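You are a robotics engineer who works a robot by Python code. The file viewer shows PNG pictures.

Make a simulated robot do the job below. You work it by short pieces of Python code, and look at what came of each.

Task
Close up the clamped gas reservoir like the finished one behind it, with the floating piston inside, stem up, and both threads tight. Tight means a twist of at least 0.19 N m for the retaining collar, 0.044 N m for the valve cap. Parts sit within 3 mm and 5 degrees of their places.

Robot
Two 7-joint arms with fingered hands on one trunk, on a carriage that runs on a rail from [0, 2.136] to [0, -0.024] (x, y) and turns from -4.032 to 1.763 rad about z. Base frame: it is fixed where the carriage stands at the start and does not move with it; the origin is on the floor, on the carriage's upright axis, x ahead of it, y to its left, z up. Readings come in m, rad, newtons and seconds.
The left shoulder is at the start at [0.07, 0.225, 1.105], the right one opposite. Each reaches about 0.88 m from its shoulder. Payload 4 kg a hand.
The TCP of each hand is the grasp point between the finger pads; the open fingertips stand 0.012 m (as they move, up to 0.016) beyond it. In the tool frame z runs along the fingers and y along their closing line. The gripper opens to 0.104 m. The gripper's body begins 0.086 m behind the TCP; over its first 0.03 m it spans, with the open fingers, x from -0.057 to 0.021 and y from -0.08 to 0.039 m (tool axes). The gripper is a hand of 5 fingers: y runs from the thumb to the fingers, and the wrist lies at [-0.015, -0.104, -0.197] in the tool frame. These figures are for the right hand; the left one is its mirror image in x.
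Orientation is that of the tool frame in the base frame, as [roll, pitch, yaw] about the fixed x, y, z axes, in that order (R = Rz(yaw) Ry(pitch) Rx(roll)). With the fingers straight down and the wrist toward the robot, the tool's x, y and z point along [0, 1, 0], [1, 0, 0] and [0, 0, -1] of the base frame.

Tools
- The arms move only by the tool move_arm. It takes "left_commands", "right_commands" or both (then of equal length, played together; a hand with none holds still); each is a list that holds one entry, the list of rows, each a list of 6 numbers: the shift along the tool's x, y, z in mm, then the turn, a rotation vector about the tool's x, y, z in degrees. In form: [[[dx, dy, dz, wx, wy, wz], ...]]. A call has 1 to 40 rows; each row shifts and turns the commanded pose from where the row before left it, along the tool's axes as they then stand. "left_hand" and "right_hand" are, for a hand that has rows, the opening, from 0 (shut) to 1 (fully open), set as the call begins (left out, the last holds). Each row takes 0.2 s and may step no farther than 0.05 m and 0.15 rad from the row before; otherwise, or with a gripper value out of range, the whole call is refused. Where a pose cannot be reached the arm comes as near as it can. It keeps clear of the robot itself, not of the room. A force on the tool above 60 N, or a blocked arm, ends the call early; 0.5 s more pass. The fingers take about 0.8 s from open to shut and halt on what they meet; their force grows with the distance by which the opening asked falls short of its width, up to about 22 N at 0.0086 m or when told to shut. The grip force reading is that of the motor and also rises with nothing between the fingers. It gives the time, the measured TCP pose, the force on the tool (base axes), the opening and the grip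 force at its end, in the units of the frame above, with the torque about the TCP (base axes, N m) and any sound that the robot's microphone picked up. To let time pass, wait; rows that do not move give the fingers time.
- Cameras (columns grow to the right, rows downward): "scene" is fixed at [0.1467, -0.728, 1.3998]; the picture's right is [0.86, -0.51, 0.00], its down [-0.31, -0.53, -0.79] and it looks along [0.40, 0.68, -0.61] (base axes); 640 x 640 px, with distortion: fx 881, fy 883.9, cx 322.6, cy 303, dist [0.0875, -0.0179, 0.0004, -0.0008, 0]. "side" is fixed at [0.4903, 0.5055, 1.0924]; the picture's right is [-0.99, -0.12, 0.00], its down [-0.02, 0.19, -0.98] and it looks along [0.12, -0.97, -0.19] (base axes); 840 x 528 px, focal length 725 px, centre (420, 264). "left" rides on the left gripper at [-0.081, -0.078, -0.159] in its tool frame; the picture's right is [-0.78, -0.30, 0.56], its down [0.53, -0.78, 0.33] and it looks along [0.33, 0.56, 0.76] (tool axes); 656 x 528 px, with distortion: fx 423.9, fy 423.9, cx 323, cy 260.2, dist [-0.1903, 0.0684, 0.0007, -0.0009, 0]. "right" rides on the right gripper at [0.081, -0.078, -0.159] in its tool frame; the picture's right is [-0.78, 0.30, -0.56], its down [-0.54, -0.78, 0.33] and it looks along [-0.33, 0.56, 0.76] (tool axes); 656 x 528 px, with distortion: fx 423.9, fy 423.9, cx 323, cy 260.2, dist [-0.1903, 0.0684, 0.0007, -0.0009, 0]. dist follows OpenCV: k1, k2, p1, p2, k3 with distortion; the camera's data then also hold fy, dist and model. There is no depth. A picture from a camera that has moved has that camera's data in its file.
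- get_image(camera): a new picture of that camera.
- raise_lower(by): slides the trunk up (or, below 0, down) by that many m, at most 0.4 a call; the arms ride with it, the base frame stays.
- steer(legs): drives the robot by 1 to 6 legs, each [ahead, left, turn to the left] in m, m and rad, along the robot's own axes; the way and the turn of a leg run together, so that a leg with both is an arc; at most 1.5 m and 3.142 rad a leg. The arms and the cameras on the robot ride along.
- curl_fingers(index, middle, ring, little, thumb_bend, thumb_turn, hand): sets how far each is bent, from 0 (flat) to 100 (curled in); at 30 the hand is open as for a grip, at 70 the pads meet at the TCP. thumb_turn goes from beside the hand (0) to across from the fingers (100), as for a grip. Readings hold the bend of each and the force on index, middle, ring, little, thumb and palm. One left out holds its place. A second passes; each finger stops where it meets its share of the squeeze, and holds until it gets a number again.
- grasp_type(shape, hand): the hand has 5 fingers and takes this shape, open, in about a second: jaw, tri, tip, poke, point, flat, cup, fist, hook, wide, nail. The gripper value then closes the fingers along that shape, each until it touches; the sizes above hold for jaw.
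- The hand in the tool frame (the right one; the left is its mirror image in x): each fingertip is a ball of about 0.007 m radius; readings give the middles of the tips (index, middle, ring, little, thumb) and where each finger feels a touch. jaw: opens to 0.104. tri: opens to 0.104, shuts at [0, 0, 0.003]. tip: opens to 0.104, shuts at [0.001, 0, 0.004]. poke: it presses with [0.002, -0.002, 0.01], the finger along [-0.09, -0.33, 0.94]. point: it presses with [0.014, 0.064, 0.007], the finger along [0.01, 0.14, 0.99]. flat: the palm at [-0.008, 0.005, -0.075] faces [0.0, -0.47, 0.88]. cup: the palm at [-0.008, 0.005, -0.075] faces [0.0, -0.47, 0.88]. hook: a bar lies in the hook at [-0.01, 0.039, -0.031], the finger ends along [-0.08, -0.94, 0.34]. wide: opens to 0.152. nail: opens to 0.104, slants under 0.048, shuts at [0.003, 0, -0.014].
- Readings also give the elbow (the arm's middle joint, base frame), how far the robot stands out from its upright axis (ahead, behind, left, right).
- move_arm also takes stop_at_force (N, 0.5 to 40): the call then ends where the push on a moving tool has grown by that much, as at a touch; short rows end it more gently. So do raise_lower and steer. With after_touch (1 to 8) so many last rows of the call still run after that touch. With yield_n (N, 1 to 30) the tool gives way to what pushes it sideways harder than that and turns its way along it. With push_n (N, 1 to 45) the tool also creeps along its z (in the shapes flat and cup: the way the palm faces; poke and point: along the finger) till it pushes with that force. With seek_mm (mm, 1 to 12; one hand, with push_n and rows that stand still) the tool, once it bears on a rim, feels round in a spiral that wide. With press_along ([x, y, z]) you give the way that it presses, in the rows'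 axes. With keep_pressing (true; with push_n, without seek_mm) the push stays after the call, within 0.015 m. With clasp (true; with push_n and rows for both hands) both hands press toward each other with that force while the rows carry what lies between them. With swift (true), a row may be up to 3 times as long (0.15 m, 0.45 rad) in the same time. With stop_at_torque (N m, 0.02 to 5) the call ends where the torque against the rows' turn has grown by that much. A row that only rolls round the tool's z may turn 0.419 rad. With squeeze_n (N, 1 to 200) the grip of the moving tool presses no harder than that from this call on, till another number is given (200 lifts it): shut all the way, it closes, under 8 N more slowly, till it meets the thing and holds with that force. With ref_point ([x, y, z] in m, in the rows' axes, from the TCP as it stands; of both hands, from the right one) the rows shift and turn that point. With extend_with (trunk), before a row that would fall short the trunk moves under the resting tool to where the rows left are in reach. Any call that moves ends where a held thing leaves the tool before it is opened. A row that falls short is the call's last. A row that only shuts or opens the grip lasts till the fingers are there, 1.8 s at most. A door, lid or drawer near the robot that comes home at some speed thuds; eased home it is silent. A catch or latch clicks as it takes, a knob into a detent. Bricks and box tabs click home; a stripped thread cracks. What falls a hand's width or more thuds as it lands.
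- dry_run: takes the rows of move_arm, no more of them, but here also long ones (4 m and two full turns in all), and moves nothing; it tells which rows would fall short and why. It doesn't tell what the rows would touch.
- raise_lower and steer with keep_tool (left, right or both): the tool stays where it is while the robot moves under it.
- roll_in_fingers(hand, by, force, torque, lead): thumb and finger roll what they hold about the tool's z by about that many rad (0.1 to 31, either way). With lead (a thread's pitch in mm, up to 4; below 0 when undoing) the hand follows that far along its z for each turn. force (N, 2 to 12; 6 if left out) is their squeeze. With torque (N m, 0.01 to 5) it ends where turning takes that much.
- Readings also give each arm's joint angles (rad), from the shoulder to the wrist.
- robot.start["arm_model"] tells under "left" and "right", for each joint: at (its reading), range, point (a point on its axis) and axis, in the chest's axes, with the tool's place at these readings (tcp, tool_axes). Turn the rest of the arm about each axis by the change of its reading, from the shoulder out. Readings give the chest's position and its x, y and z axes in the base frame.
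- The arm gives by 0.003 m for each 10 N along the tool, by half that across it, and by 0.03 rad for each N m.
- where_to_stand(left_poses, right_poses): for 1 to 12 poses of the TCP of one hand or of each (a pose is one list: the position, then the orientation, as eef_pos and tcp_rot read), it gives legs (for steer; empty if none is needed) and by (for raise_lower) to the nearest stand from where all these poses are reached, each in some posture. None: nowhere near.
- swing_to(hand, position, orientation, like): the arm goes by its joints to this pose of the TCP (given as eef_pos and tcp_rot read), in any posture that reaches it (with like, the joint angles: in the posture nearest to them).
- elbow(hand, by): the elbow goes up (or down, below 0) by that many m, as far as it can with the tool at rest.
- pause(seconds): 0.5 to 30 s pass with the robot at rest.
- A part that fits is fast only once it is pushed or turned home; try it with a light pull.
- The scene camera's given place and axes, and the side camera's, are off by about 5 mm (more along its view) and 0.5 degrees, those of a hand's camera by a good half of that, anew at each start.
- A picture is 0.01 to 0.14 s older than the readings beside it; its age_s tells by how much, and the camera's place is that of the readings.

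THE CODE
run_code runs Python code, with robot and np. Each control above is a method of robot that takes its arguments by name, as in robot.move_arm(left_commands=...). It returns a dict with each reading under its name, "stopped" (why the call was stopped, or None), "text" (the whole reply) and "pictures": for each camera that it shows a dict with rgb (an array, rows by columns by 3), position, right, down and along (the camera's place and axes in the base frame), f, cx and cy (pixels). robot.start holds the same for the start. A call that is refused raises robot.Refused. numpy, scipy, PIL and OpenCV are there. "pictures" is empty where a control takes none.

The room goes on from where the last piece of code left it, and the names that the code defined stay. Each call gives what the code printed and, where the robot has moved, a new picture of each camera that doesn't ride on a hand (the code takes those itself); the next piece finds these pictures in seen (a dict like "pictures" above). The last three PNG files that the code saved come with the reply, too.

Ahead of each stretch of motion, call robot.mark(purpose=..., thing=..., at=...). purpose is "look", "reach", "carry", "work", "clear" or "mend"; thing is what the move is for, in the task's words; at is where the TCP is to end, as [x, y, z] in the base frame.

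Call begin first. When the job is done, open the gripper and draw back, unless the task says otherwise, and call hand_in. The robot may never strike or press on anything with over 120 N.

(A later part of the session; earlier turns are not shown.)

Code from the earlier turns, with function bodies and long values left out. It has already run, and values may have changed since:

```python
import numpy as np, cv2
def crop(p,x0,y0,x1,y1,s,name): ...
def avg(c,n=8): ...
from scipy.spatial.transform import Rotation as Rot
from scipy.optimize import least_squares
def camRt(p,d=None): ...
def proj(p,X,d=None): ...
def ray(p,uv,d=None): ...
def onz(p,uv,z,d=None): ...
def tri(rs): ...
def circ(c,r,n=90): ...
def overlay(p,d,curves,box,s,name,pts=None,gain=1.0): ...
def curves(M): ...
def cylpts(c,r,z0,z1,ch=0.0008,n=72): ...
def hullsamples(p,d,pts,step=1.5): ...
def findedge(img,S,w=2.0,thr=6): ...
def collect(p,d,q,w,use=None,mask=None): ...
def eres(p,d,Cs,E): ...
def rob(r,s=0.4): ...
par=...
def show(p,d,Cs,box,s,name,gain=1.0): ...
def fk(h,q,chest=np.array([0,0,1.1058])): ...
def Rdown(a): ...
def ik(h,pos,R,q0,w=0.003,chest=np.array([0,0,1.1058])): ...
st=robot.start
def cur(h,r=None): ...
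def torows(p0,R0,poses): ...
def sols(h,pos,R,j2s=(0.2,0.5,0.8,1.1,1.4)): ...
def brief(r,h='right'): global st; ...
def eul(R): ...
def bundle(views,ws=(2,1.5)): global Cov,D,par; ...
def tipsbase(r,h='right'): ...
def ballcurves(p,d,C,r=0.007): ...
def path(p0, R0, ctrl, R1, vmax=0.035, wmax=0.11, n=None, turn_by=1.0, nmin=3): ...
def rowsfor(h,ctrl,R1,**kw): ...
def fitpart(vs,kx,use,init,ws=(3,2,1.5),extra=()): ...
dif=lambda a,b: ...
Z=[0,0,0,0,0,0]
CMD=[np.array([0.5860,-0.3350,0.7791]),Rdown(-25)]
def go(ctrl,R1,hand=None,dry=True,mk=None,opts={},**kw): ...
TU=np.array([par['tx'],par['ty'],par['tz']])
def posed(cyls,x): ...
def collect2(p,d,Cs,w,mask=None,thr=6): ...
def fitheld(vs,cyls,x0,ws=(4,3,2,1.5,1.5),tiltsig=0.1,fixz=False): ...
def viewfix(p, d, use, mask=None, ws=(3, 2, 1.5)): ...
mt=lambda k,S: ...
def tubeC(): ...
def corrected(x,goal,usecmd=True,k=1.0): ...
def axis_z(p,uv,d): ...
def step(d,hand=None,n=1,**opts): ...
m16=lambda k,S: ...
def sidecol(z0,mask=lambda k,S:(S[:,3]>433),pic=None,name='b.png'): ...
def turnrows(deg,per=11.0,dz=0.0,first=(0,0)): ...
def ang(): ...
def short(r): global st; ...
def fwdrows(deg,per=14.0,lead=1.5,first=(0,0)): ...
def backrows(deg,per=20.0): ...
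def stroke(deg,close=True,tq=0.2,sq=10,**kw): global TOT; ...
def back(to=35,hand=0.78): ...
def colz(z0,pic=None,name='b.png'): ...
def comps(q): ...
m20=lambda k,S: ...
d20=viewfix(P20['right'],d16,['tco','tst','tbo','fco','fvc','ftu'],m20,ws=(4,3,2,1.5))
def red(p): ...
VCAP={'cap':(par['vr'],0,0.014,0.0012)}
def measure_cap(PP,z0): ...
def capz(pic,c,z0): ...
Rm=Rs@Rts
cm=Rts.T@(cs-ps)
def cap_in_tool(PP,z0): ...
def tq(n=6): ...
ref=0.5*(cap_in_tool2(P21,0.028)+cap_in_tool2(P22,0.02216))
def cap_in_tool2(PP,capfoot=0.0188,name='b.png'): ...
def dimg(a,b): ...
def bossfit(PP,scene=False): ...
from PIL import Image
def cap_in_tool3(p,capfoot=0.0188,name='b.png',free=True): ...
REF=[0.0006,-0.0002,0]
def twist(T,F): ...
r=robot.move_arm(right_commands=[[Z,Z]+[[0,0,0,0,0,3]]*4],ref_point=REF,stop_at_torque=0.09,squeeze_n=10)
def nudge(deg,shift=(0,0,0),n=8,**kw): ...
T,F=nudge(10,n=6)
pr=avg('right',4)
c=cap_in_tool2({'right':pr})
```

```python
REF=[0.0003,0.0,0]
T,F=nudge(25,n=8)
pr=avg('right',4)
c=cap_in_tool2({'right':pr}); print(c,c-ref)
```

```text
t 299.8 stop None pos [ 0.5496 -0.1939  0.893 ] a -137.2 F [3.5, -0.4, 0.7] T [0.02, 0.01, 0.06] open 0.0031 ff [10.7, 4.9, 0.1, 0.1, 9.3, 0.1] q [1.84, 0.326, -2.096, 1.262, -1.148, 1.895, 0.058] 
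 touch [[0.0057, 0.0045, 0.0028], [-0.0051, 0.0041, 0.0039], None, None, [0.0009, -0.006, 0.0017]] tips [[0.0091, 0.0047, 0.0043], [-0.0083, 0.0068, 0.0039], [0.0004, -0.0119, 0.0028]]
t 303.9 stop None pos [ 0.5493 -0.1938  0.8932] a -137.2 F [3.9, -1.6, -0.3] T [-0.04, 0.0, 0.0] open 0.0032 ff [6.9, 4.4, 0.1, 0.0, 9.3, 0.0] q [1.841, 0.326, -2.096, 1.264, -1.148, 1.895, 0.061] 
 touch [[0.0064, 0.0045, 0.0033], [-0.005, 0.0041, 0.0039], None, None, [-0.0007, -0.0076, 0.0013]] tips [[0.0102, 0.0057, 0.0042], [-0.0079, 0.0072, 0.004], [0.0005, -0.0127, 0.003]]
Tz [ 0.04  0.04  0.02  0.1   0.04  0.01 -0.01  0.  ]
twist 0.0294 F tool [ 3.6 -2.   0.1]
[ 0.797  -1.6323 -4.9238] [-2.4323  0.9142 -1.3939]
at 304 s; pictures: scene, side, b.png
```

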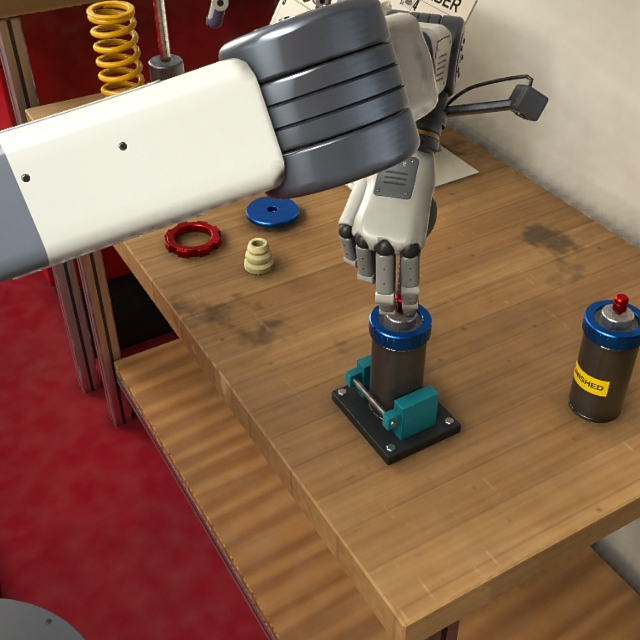

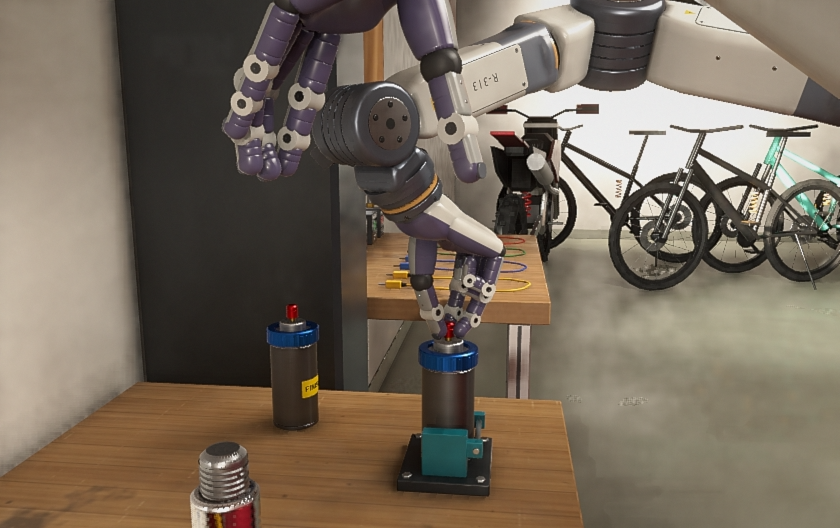

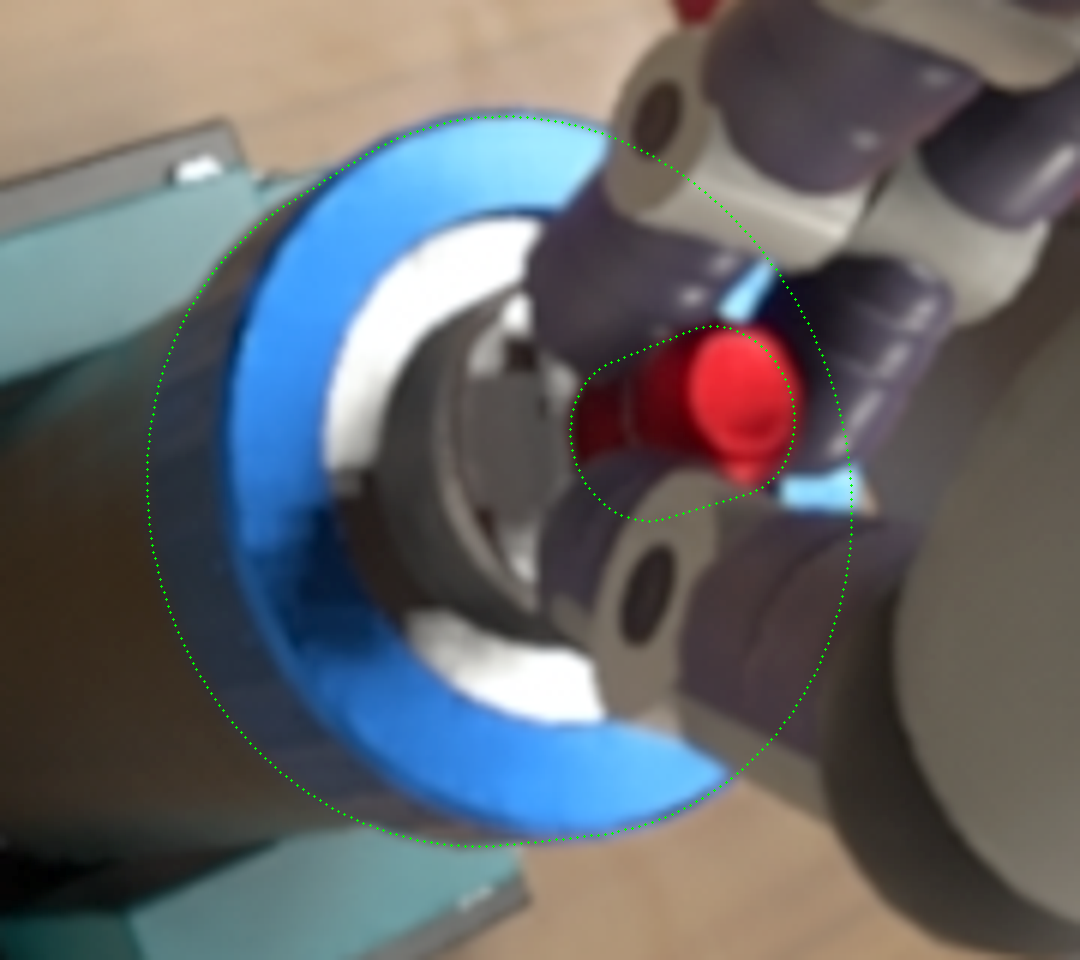

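```python
rows=[[0.75,-0.4,0,0,0,2]]*2+[[0,0,0,0,0,3.5]]*10
d=robot.dry_run(right_commands=[rows]); print(d['text'][:600])
print(st['text'][-900:])
print([ (j['range']) for j in robot.start['arm_model']['right']['joints']] if 'joints' in robot.start['arm_model']['right'] else robot.start['arm_model']['right'].keys())
```

```text
every row is in reach
right fingertips at the last pose, as now bent (base frame): [[0.545, -0.204, 0.89], [0.543, -0.186, 0.89], [0.552, -0.168, 0.959], [0.552, -0.156, 0.965], [0.562, -0.193, 0.891]]
8, -0.824]
right_ft_force: [3.9, -1.6, -0.3]
right_mean force: [3.94, -1.31, -0.23]
right_wrist_torque: [-0.04, 0.0, 0.0]
right_opening: 0.0032
right_grasp_force: 10.4
right_shape: tri
right_bend: [69.0, 70.0, 100.0, 100.0, 66.0, 100.0]
right_finger forces: [6.9, 4.4, 0.1, 0.0, 9.3, 0.0]
right_fingertips: [[0.0102, 0.0057, 0.0042], [-0.0079, 0.0072, 0.004], [-0.0246, -0.004, -0.0658], [-0.038, -0.0052, -0.0713], [0.0005, -0.0127, 0.003]]
right_touch: [[0.0064, 0.0045, 0.0033], [-0.005, 0.0041, 0.0039], -, -, [-0.0007, -0.0076, 0.0013]]
right_joint angles: [1.841, 0.326, -2.096, 1.264, -1.148, 1.895, 0.061]
right_elbow: [0.3878, -0.3194, 1.1846]
trunk travel left (down, up): [-0.6, 0.34]
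robot x, y, heading: [0.0002, -0.001, -0.0]
stands out: [0.678, 0.228, 2.356, 0.399]
chest position: [0.0021, -0.0002, 1.1073]
chest axes: [[1.0, 0.0, -0.0007], [0.0, 1.0, 0.0002], [0.0007, -0.0002, 1.0]]
dict_keys(['at', 'range', 'point', 'axis', 'slides', 'tcp', 'tool_axes'])
at 304 s; pictures: scene, side
```

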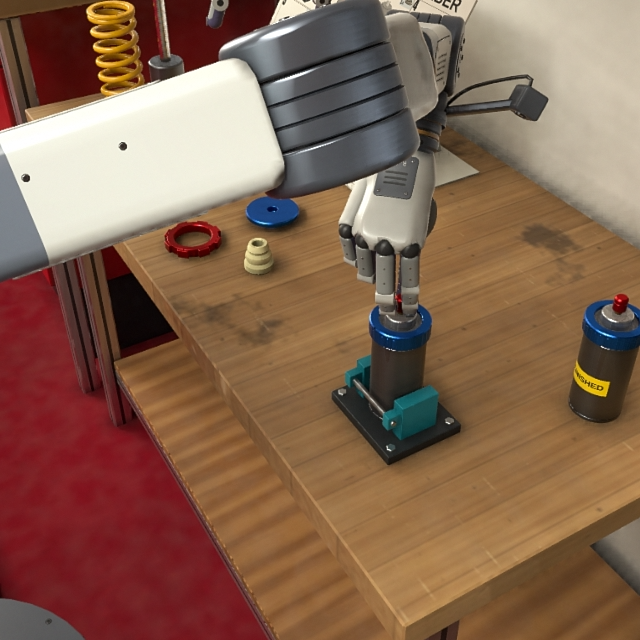

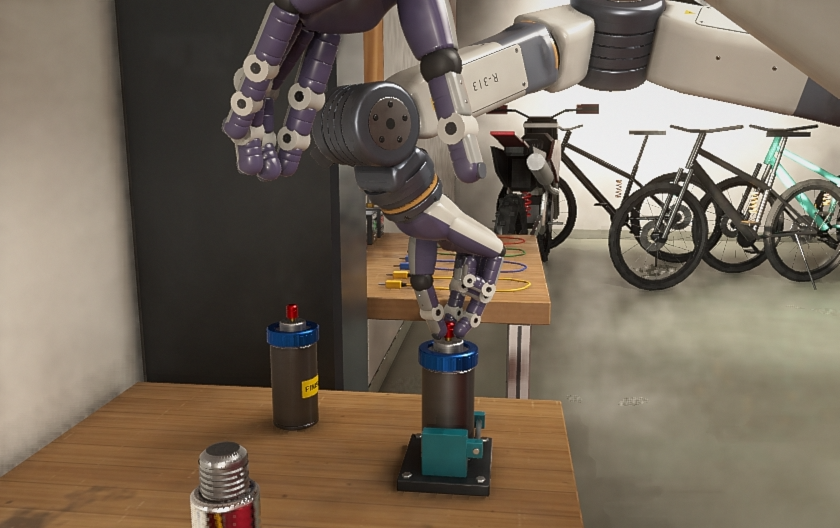

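```python
def turn(rows,n=6,**kw):
    r=robot.move_arm(right_commands=[rows],ref_point=REF,**kw); short(r)
    print(' touch',r.get('right_touch'),'tips',[r['right_fingertips'][i] for i in (0,1,4)])
    T=[r['right_wrist_torque']];F=[]
    for i in range(n):
        r=robot.pause(seconds=0.5); T.append(r['right_wrist_torque']); F.append(r['right_mean force'])
        print('  ',r['clock'],'Tz',r['right_wrist_torque'][2],'F',(cur('right',r)[1].T@r['right_mean force']).round(1),'ff',r['right_finger forces'],r['right_grasp_force'],r.get('heard',''))
    short(r); print(' touch',r.get('right_touch'),'tips',[r['right_fingertips'][i] for i in (0,1,4)])
    T=np.array(T).mean(0);F=np.array(F).mean(0)
    print('twist',round(twist(T,F),4)); return T,F
T,F=turn([[0.75,-0.4,0,0,0,2]]*2+[[0,0,0,0,0,3.5]]*6,stop_at_torque=0.08,squeeze_n=12)
pr=avg('right',4)
Image.fromarray(pr['rgb']).crop((200,270,380,430)).resize((1080,960),Image.BICUBIC).save('r.png')
```

```text
t 305.8 stop None pos [ 0.5504 -0.1933  0.8932] a -162.1 F [1.8, -2.5, 0.6] T [0.02, 0.01, 0.06] open 0.003 ff [10.3, 7.7, 0.0, 0.0, 9.9, 0.1] q [1.796, 0.349, -2.068, 1.126, -0.967, 1.902, 0.367] 
 touch [[0.0052, 0.0043, 0.0028], [-0.0051, 0.0052, 0.0041], None, None, [-0.0009, -0.0064, 0.002]] tips [[0.0093, 0.0053, 0.0043], [-0.0088, 0.0079, 0.0033], [-0.0016, -0.0122, 0.0027]]
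   306.3 Tz 0.05 F [ 2.6 -1.1  0.3] ff [10.3, 7.7, 0.1, 0.0, 10.5, 0.0] 12.2 
   306.8 Tz 0.04 F [ 2.5 -1.3  0.1] ff [10.5, 7.8, 0.1, 0.0, 10.4, 0.1] 11.6 
   307.3 Tz 0.04 F [ 2.2 -1.2 -0.1] ff [9.6, 7.2, 0.0, 0.1, 10.4, 0.0] 12.0 
   307.9 Tz 0.03 F [ 2.2 -1.6  0.3] ff [9.6, 7.2, 0.0, 0.1, 10.7, 0.0] 12.2 
   308.4 Tz 0.06 F [ 2.1 -1.3  0.5] ff [9.4, 7.2, 0.0, 0.0, 9.9, 0.0] 11.6 
   308.9 Tz 0.01 F [ 3.2 -1.   0.4] ff [7.7, 8.9, 0.0, 0.0, 10.2, 0.0] 12.1 
t 308.9 stop None pos [ 0.5512 -0.1954  0.8939] a -162.1 F [2.7, -3.0, -0.7] T [-0.01, 0.01, 0.01] open 0.0028 ff [7.7, 8.9, 0.0, 0.0, 10.2, 0.0] q [1.796, 0.351, -2.068, 1.126, -0.969, 1.902, 0.365] 
 touch [[0.0043, 0.0031, 0.0028], [-0.0057, 0.0053, 0.0028], None, None, [0.0012, -0.006, 0.0019]] tips [[0.0093, 0.0053, 0.0043], [-0.0086, 0.0081, 0.0031], [0.0041, -0.0103, 0.003]]
twist 0.0411
at 309 s; pictures: scene, side, r.png
```

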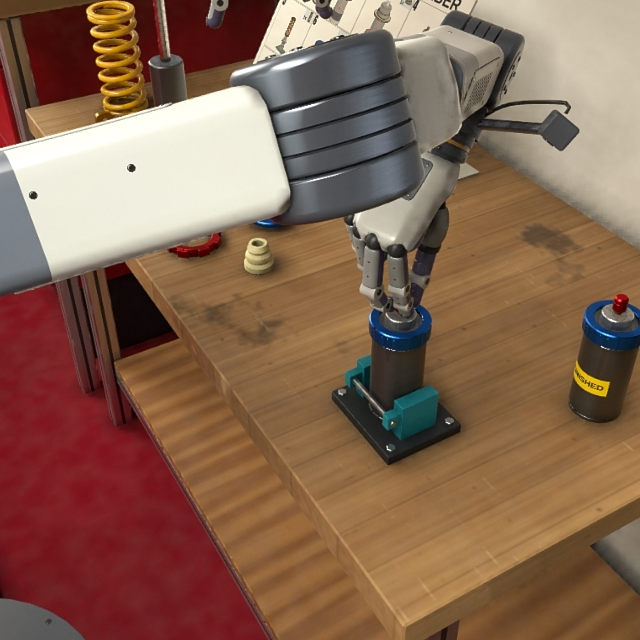

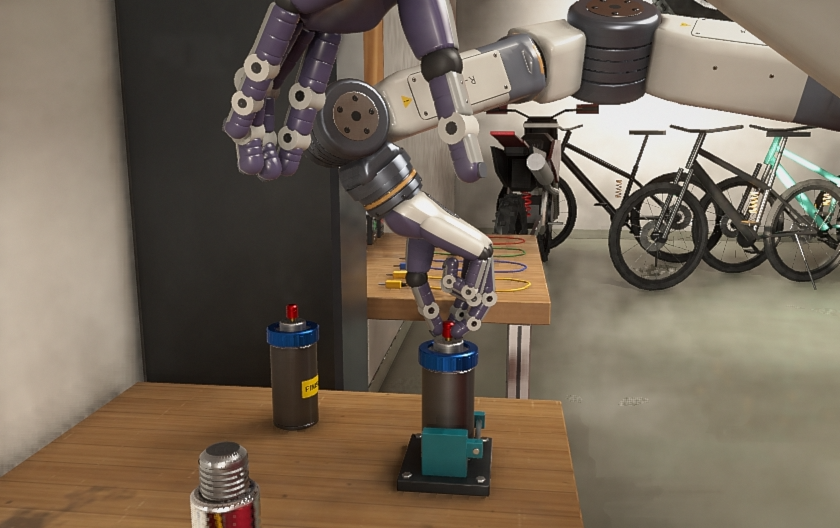

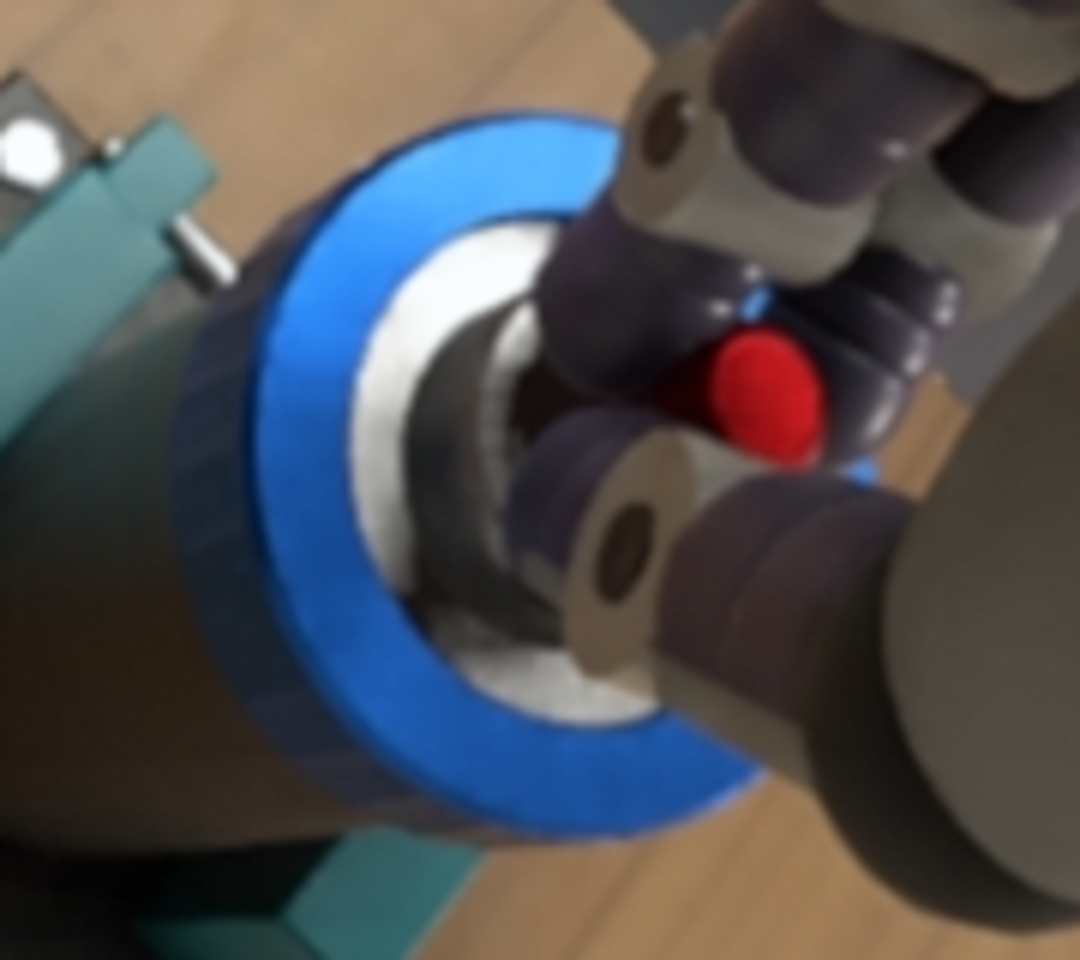

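```python
def Rtilt(a,b): return Rdown(a)@Rot.from_euler('y',b,degrees=True).as_matrix()
print(Rtilt(-90,60).round(2))
print(robot.start['arm_model']['right']['range'])
p0,R0=cur('right')
CAPC=np.array([TU[0],TU[1],0.8915])
for b in (60,50):
  for a in (-30,-50,-70,-90,-110,-130):
    R1=Rtilt(a,b); pre=CAPC-R1[:,2]*0.04+[0,0,0.01]
    poses=[(p0+[0,0,0.03],R0),(pre,R1),(CAPC,R1),(CAPC,Rtilt(a-25,b))]
    d=robot.dry_run(right_commands=torows(p0,R0,poses)); print(b,a,d['text'].split('right fingertips')[0][:330].replace('\n',' | '))
```

```text
[[ 0.5   0.    0.87]
 [ 0.   -1.    0.  ]
 [ 0.87  0.   -0.5 ]]
[[-1.15192, 2.96706], [-0.40143, 2.56563], [-2.56563, 2.56563], [0.03491, 2.51327], [-2.86234, 2.86234], [-2.00713, 2.00713], [-3.00197, 3.00197]]
60 -30 right hand would fall short: row 4 (row 4: joint 5 at its end (1 is at the shoulder); short by 0.001 m and 0.262 rad; another posture of the arm reaches the last pose; with extend_with the robot looks for a place from which the rows are in reach) | 
60 -50 right hand would fall short: row 2, 3, 4 (row 2: joint 3, 5 at its end (1 is at the shoulder); short by 0.004 m and 0.175 rad; another posture of the arm reaches the last pose; with extend_with the robot looks for a place from which the rows are in reach) | 
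60 -70 every row is in reach | 
60 -90 every row is in reach | 
60 -110 every row is in reach | 
60 -130 every row is in reach | 
50 -30 right hand would fall short: row 4 (row 4: joint 5 at its end (1 is at the shoulder); short by 0.001 m and 0.244 rad; another posture of the arm reaches the last pose; with extend_with the robot looks for a place from which the rows are in reach) | 
50 -50 right hand would fall short: row 3 (row 3: joint 5 at its end (1 is at the shoulder); short by 0.015 m and 0.0 rad; another posture of the arm reaches the last pose; with extend_with the robot looks for a place from which the rows are in reach) | 
50 -70 every row is in reach | 
50 -90 every row is in reach | 
50 -110 every row is in reach | 
50 -130 every row is in reach |
at 309 s; pictures: scene, side
```

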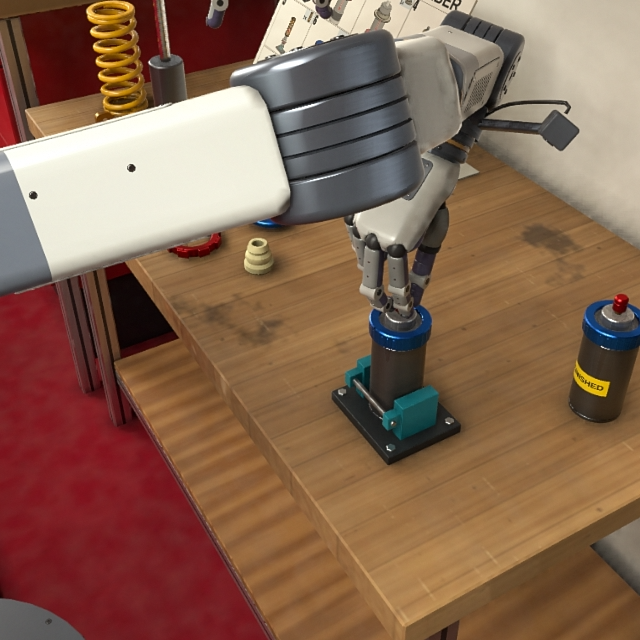

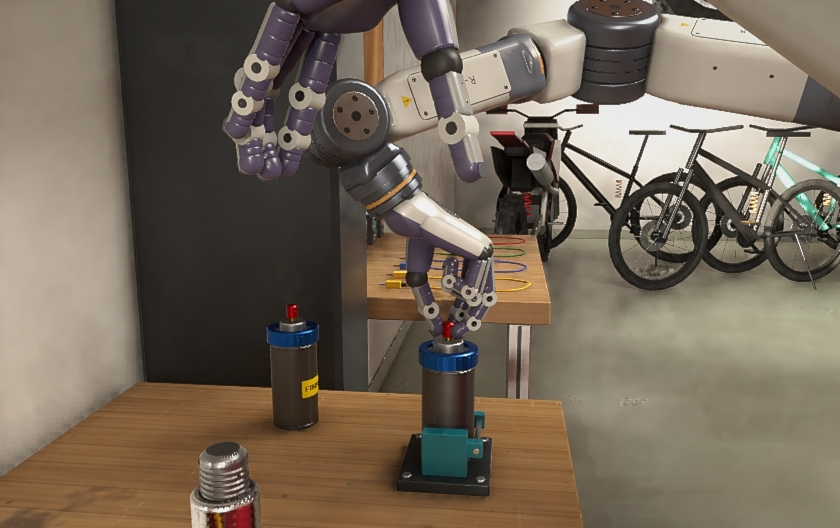

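```python
p0,R0=cur('right')
R1=Rtilt(-85,60); pre=CAPC-R1[:,2]*0.035+[0,0,0.018]
p1=p0+[0,0,0.008]; p2=p0+[0,0,0.02]
poses=[(p0,R0),(p0,R0),(p1,R0),(p2,R0)]+path(p2,R0,[p0+[-0.005,0,0.05],pre],R1,wmax=0.125)
rr=torows(p0,R0,poses); print(len(poses))
d=robot.dry_run(right_commands=rr); print(d['text'][:300])
if 'fall short' not in d['text']:
    robot.mark(purpose='reach',thing='valve cap',at=[round(float(v),4) for v in pre])
    r=robot.move_arm(right_commands=rr,right_hand=0.32); CMD[:]=poses[-1]; brief(r)
    r=robot.grasp_type(shape='tip',hand='right'); brief(r)
    pr=avg('right',4)
    Image.fromarray(pr['rgb']).resize((1312,1056),Image.BICUBIC).save('r.png')
```

```text
22
every row is in reach
right fingertips at the last pose, as now bent (base frame): [[0.525, -0.198, 0.933], [0.517, -0.202, 0.917], [0.448, -0.196, 0.938], [0.437, -0.196, 0.93], [0.521, -0.184, 0.929]]
t 314.4 stopped None pos [ 0.5166 -0.1924  0.9272] a -85.2 z [ 0.865  0.073 -0.496]
 F [-0.3, 0.2, 0.2] T [0.04, 0.03, 0.02] open 0.0335 grip 0.1 ff [0.0, 0.0, 0.0, 0.0, 0.0, 0.0]
 tips [[0.0096, 0.0238, 0.0044], [-0.0093, 0.0226, 0.004], [-0.0251, -0.0067, -0.0553], [-0.0368, -0.0074, -0.062], [0.0, -0.0254, 0.0022]] bend [57.0, 57.0, 95.0, 96.0, 57.0, 100.0]
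 q [2.11, 0.267, -2.492, 2.32, -2.267, 1.712, 0.829] elb [0.3598, -0.3034, 1.2629] chest [-0.0012, 0.0003, 1.1058]
 extra {"right joints allow a turn about the tool's z of": [3.142, -0.524]}
t 315.3 stopped None pos [ 0.5165 -0.1926  0.9271] a -85.2 z [ 0.865  0.073 -0.497]
 F [0.0, -0.9, -1.0] T [0.02, 0.02, -0.03] open 0.095 grip 0.1 ff [0.1, 0.0, 0.0, 0.0, 0.1, 0.1]
 tips [[0.0006, 0.0557, 0.0026], [-0.0086, -0.0045, -0.0435], [-0.0251, -0.0067, -0.0553], [-0.0368, -0.0074, -0.062], [-0.0007, -0.0579, 0.0019]] bend [32.0, 91.0, 95.0, 96.0, 35.0, 98.0]
 q [2.11, 0.269, -2.491, 2.318, -2.264, 1.712, 0.829] elb [0.3598, -0.3034, 1.2629] chest [-0.0013, 0.0002, 1.1058]
at 315 s; pictures: scene, side, r.png
```

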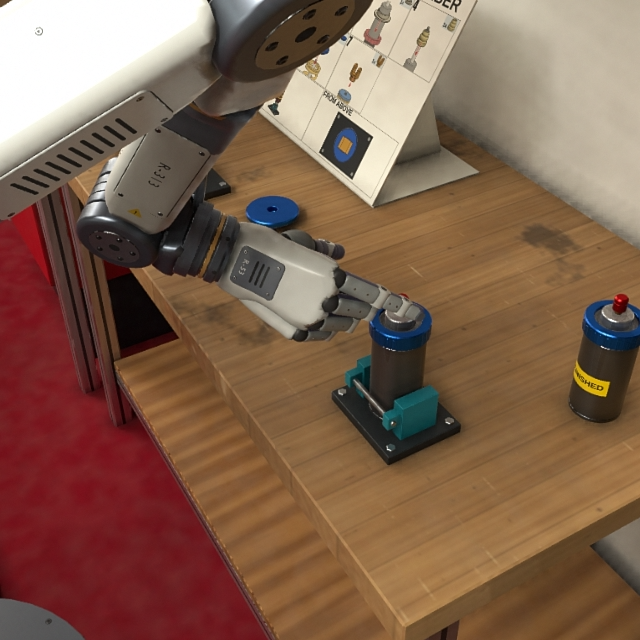

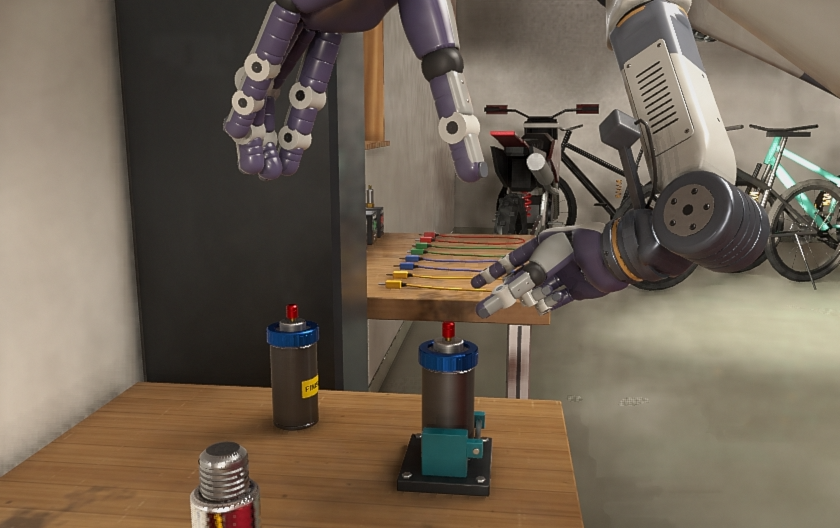

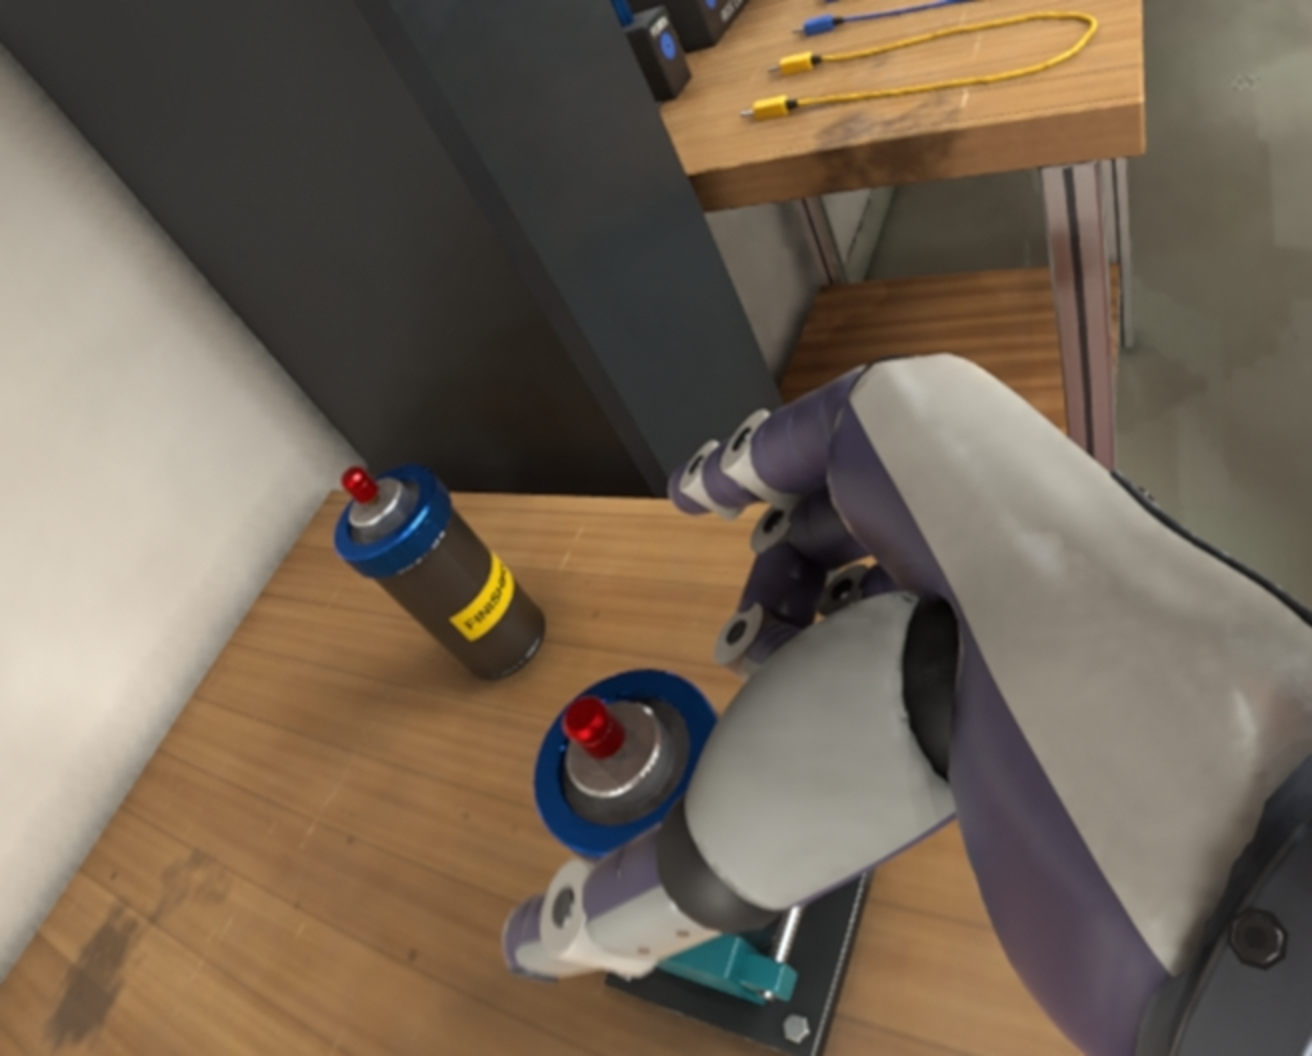

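```python
BIAS=np.array([2.3,-1.8,-1.35])
def cap_in_tool4(p,win,mkc,mkr,capfoot=0.0188,name='b.png',bx=(230,300,400,450)):
    pr=red(p)
    Cs={'tco':comps(par)['tco'],'cap':posed(VCAP,np.r_[TU+[0,0.0003,capfoot],0,0])['cap']}
    d=np.array(d20)
    rgb=p['rgb'].astype(float); m=(rgb[...,0]>1.9*rgb[...,1])&(rgb[...,0]>1.9*rgb[...,2])&(rgb[...,0]>50)
    x0,y0,x1,y1=win; ys,xs=np.nonzero(m[y0:y1,x0:x1]); umin,vmin=xs.min()+x0-.5,ys.min()+y0-.5
    uv=proj(p,Cs['cap'],d); d[0]+=(uv[:,0].min()-umin)*0.00044; d[1]+=(uv[:,1].min()-vmin)*0.00044; d0=d.copy()
    for w in (3,2,1.5,1.5):
        E1=collect2(p,d,{'tco':Cs['tco']},w,mkc); E2=collect2(pr,d,{'cap':Cs['cap']},w,mkr)
        s=least_squares(lambda e:np.r_[0.5*rob(eres(p,e,Cs,E1),0.6),0.7*rob(eres(pr,e,Cs,E2),0.6),(e-d0)/np.array([.002]*3+[.002]*3)],d,x_scale=0.001); d=s.x
    R1,c1=camRt(p,d)
    show(p,d,Cs,bx,6,name,1.3)
    return (cm+Rm.T@(R1@(TU+[0,0.0003,capfoot+0.014]-c1)))*1000-BIAS
c=cap_in_tool4(pr,(270,335,330,400),lambda k,S:((S[:,3]<350)&(S[:,4]<360))|((S[:,3]<295)&(S[:,4]<425)),lambda k,S:S[:,3]<1e9)
p,R=cur('right'); print(c,'kin',(R.T@(TU+[0,0.0003,0.0328]-p))*1000)
```

```text
[-11.9032   2.9201  42.1904] kin [-9.9482  3.5216 42.0703]
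at 315 s; pictures: b.png
```

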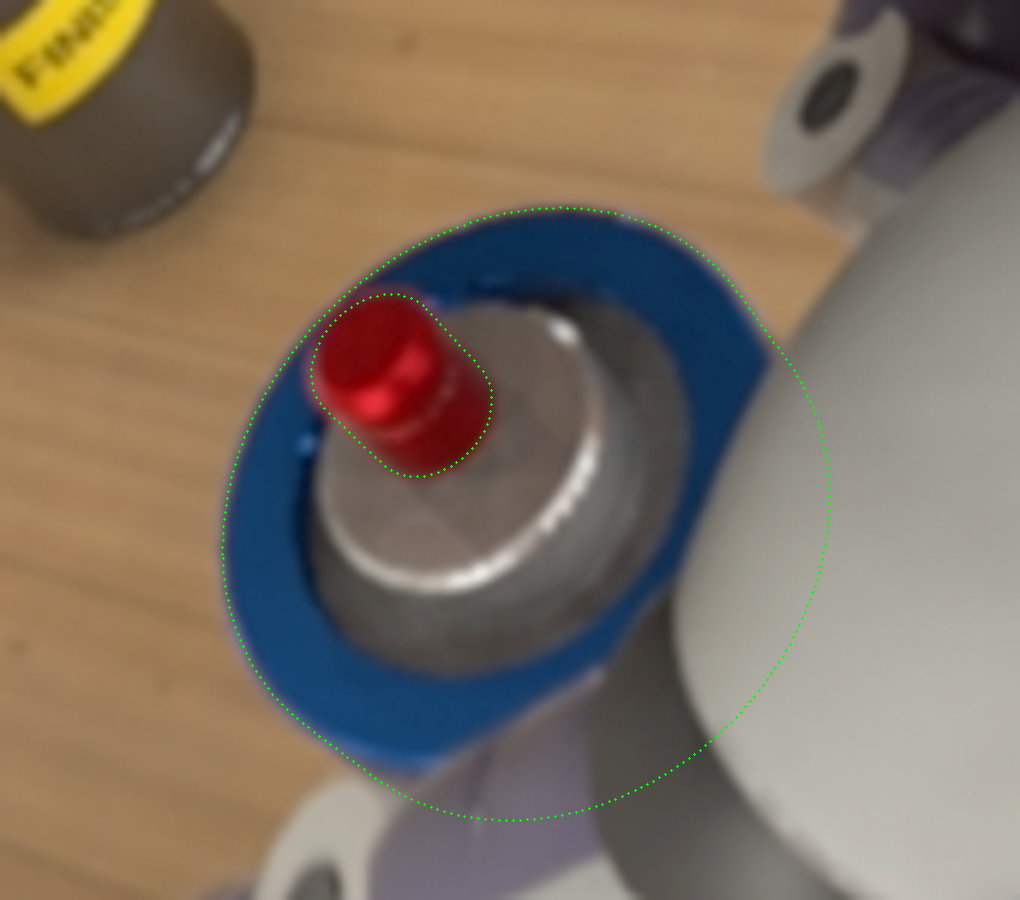

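```python
CMD[:]=cur('right'); p0,R0=CMD
sh=np.array([-16.8,4.2,43.1])/1000
tgt=p0+R0@sh
r=go([p0+R0@(sh*[0.7,1,0.45]),tgt],R0,hand=0.26,mk=('reach','valve cap'),opts=dict(stop_at_force=4),n=7)
pr=avg('right',4); ps=avg('side',6)
c=cap_in_tool4(pr,(270,300,340,370),lambda k,S:((S[:,3]<300)&(S[:,4]<350)),lambda k,S:S[:,3]<1e9,bx=(230,270,400,420))
p,R=cur('right'); dn=R.T@[0,0,-6.1]; print(c+dn,'kin',(R.T@(TU+[0,0.0003,0.0328]-p))*1000+dn)
Image.fromarray(ps['rgb']).crop((410,270,530,390)).resize((960,960),Image.BICUBIC).save('s.png')
```

```text
t 319.9 stopped None pos [ 0.5459 -0.1962  0.8904] a -85.2 z [ 0.865  0.073 -0.497]
 F [-0.8, 0.8, 0.0] T [0.02, 0.05, -0.01] open 0.0257 grip 0.1 ff [0.0, 0.0, 0.0, 0.0, 0.0, 0.0]
 tips [[0.0005, 0.0207, 0.0039], [-0.0093, -0.0041, -0.0463], [-0.0243, -0.0073, -0.0551], [-0.0361, -0.0077, -0.062], [-0.0003, -0.0204, 0.003]] bend [59.0, 93.0, 95.0, 96.0, 60.0, 100.0]
 q [2.007, 0.264, -2.527, 2.194, -2.351, 1.674, 0.805] elb [0.3783, -0.3019, 1.2264] chest [-0.001, -0.0011, 1.1048]
 extra {"right joints allow a turn about the tool's z of": [3.316, -0.524]}
[ 1.3096 -3.1064 -0.4111] kin [ 2.2056 -2.5273  1.7047]
at 320 s; pictures: scene, side, b.png, s.png
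```

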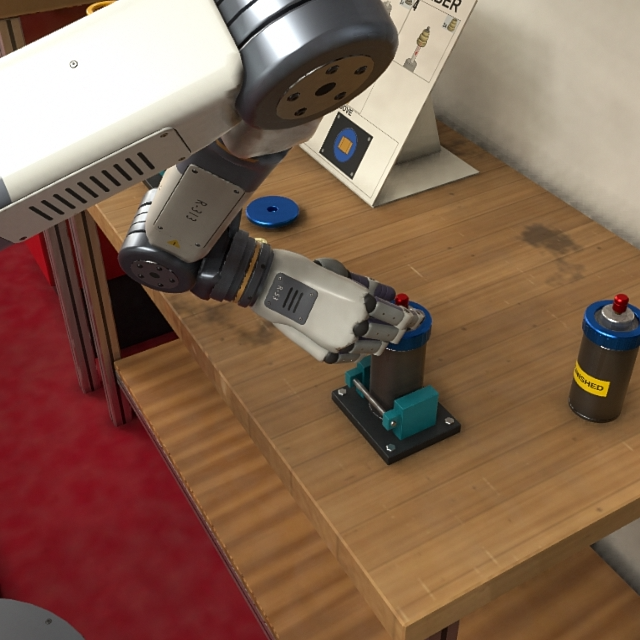

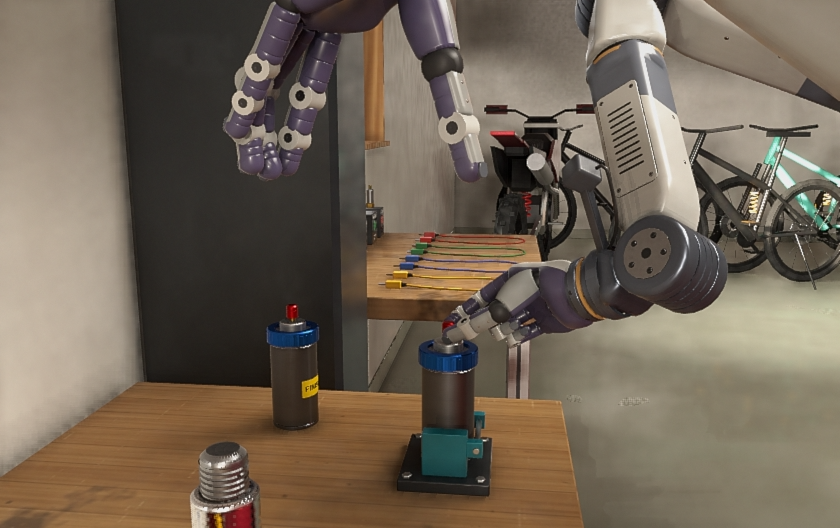

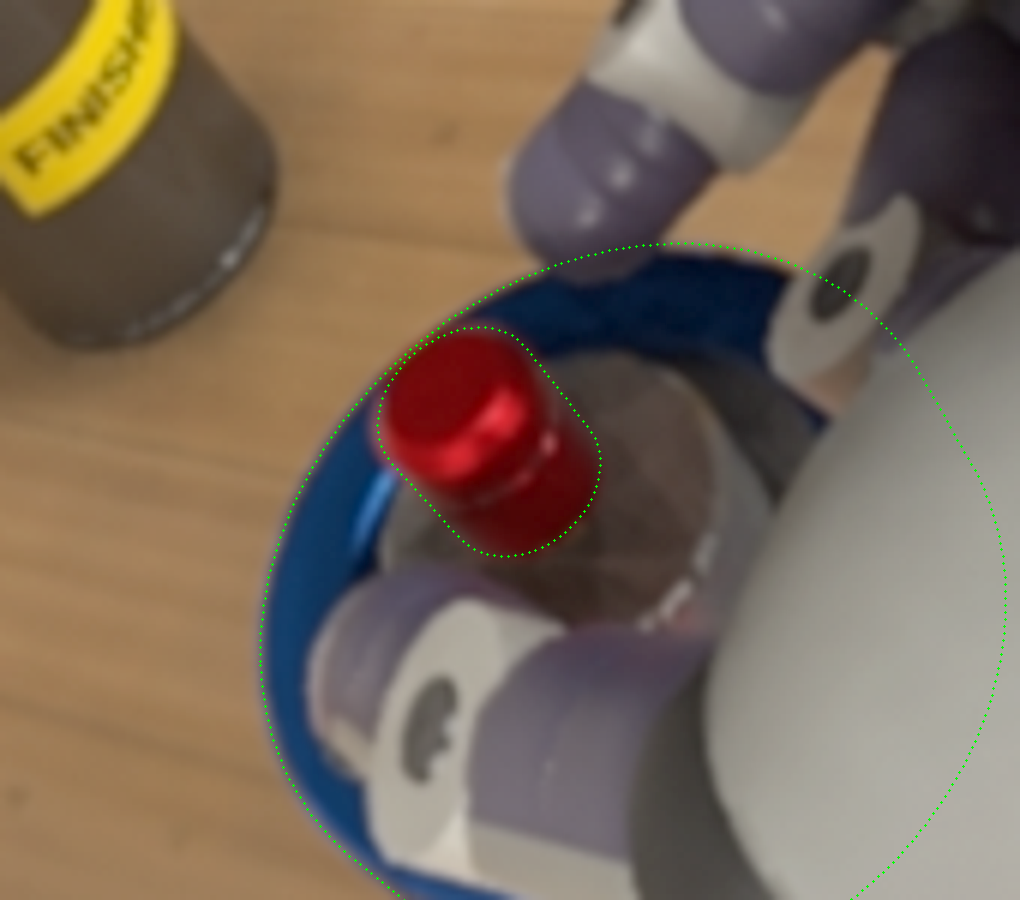

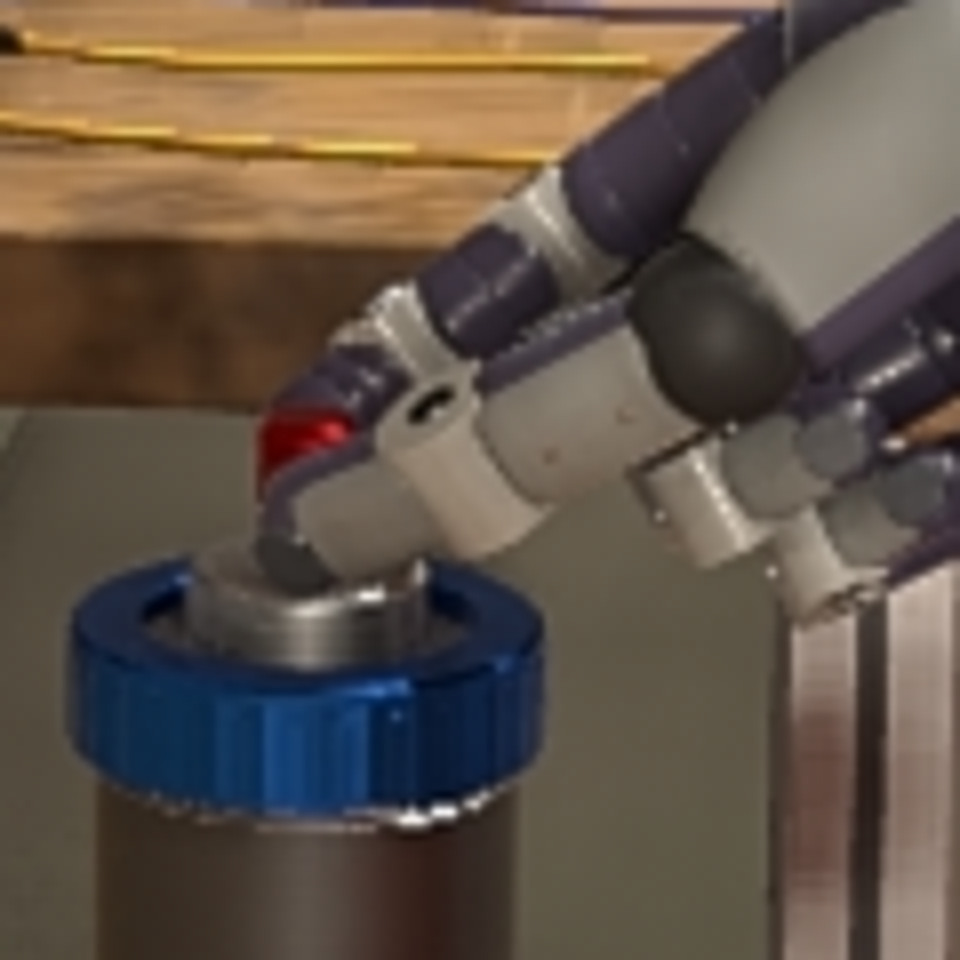

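```python
robot.mark(purpose='reach',thing='valve cap',at=[0.546,-0.1946,0.891])
r=robot.move_arm(right_commands=[[[0.6,-1.6,-0.5,0,0,0]]+[Z]*8],right_hand=0,squeeze_n=10); brief(r)
T0,F0=tq(5); print('F tool',(cur('right')[1].T@F0).round(1))
pr=avg('right',4); ps=avg('side',6)
Image.fromarray(pr['rgb']).crop((230,270,400,420)).resize((1020,900),Image.BICUBIC).save('r.png')
Image.fromarray(ps['rgb']).crop((410,270,530,390)).resize((960,960),Image.BICUBIC).save('s.png')
```

```text
t 322.0 stopped None pos [ 0.5445 -0.1953  0.8903] a -85.2 z [ 0.865  0.074 -0.497]
 F [-1.0, 0.4, -0.9] T [0.02, -0.01, -0.04] open 0.0084 grip 9.8 ff [9.1, 0.1, 0.0, 0.0, 8.7, 0.1]
 tips [[0.0017, 0.0091, 0.0037], [-0.0084, -0.0029, -0.0566], [-0.0246, -0.0059, -0.0644], [-0.0362, -0.0064, -0.0696], [0.0, -0.012, 0.0033]] bend [67.0, 99.0, 100.0, 100.0, 67.0, 100.0]
 q [2.005, 0.26, -2.522, 2.194, -2.346, 1.677, 0.808] elb [0.3783, -0.3034, 1.2293] chest [-0.0011, -0.0009, 1.1048]
 extra {'left_mean force': [0.03, -0.02, 0.02], 'right_mean force': [-0.44, -0.45, -0.07], 'right_touch': [[0.0021, 0.0054, 0.004], None, None, None, [0.0011, -0.0071, 0.0029]], "right joints allow a turn about the tool's z of": [3.316, -0.524]}
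Tz [-0.05 -0.03 -0.02  0.02 -0.05] mean T [-0.006  0.004 -0.026] F [-0.8 -0.1  0. ] []
F tool [-0.4  0.  -0.7]
at 325 s; pictures: scene, side, r.png, s.png
```

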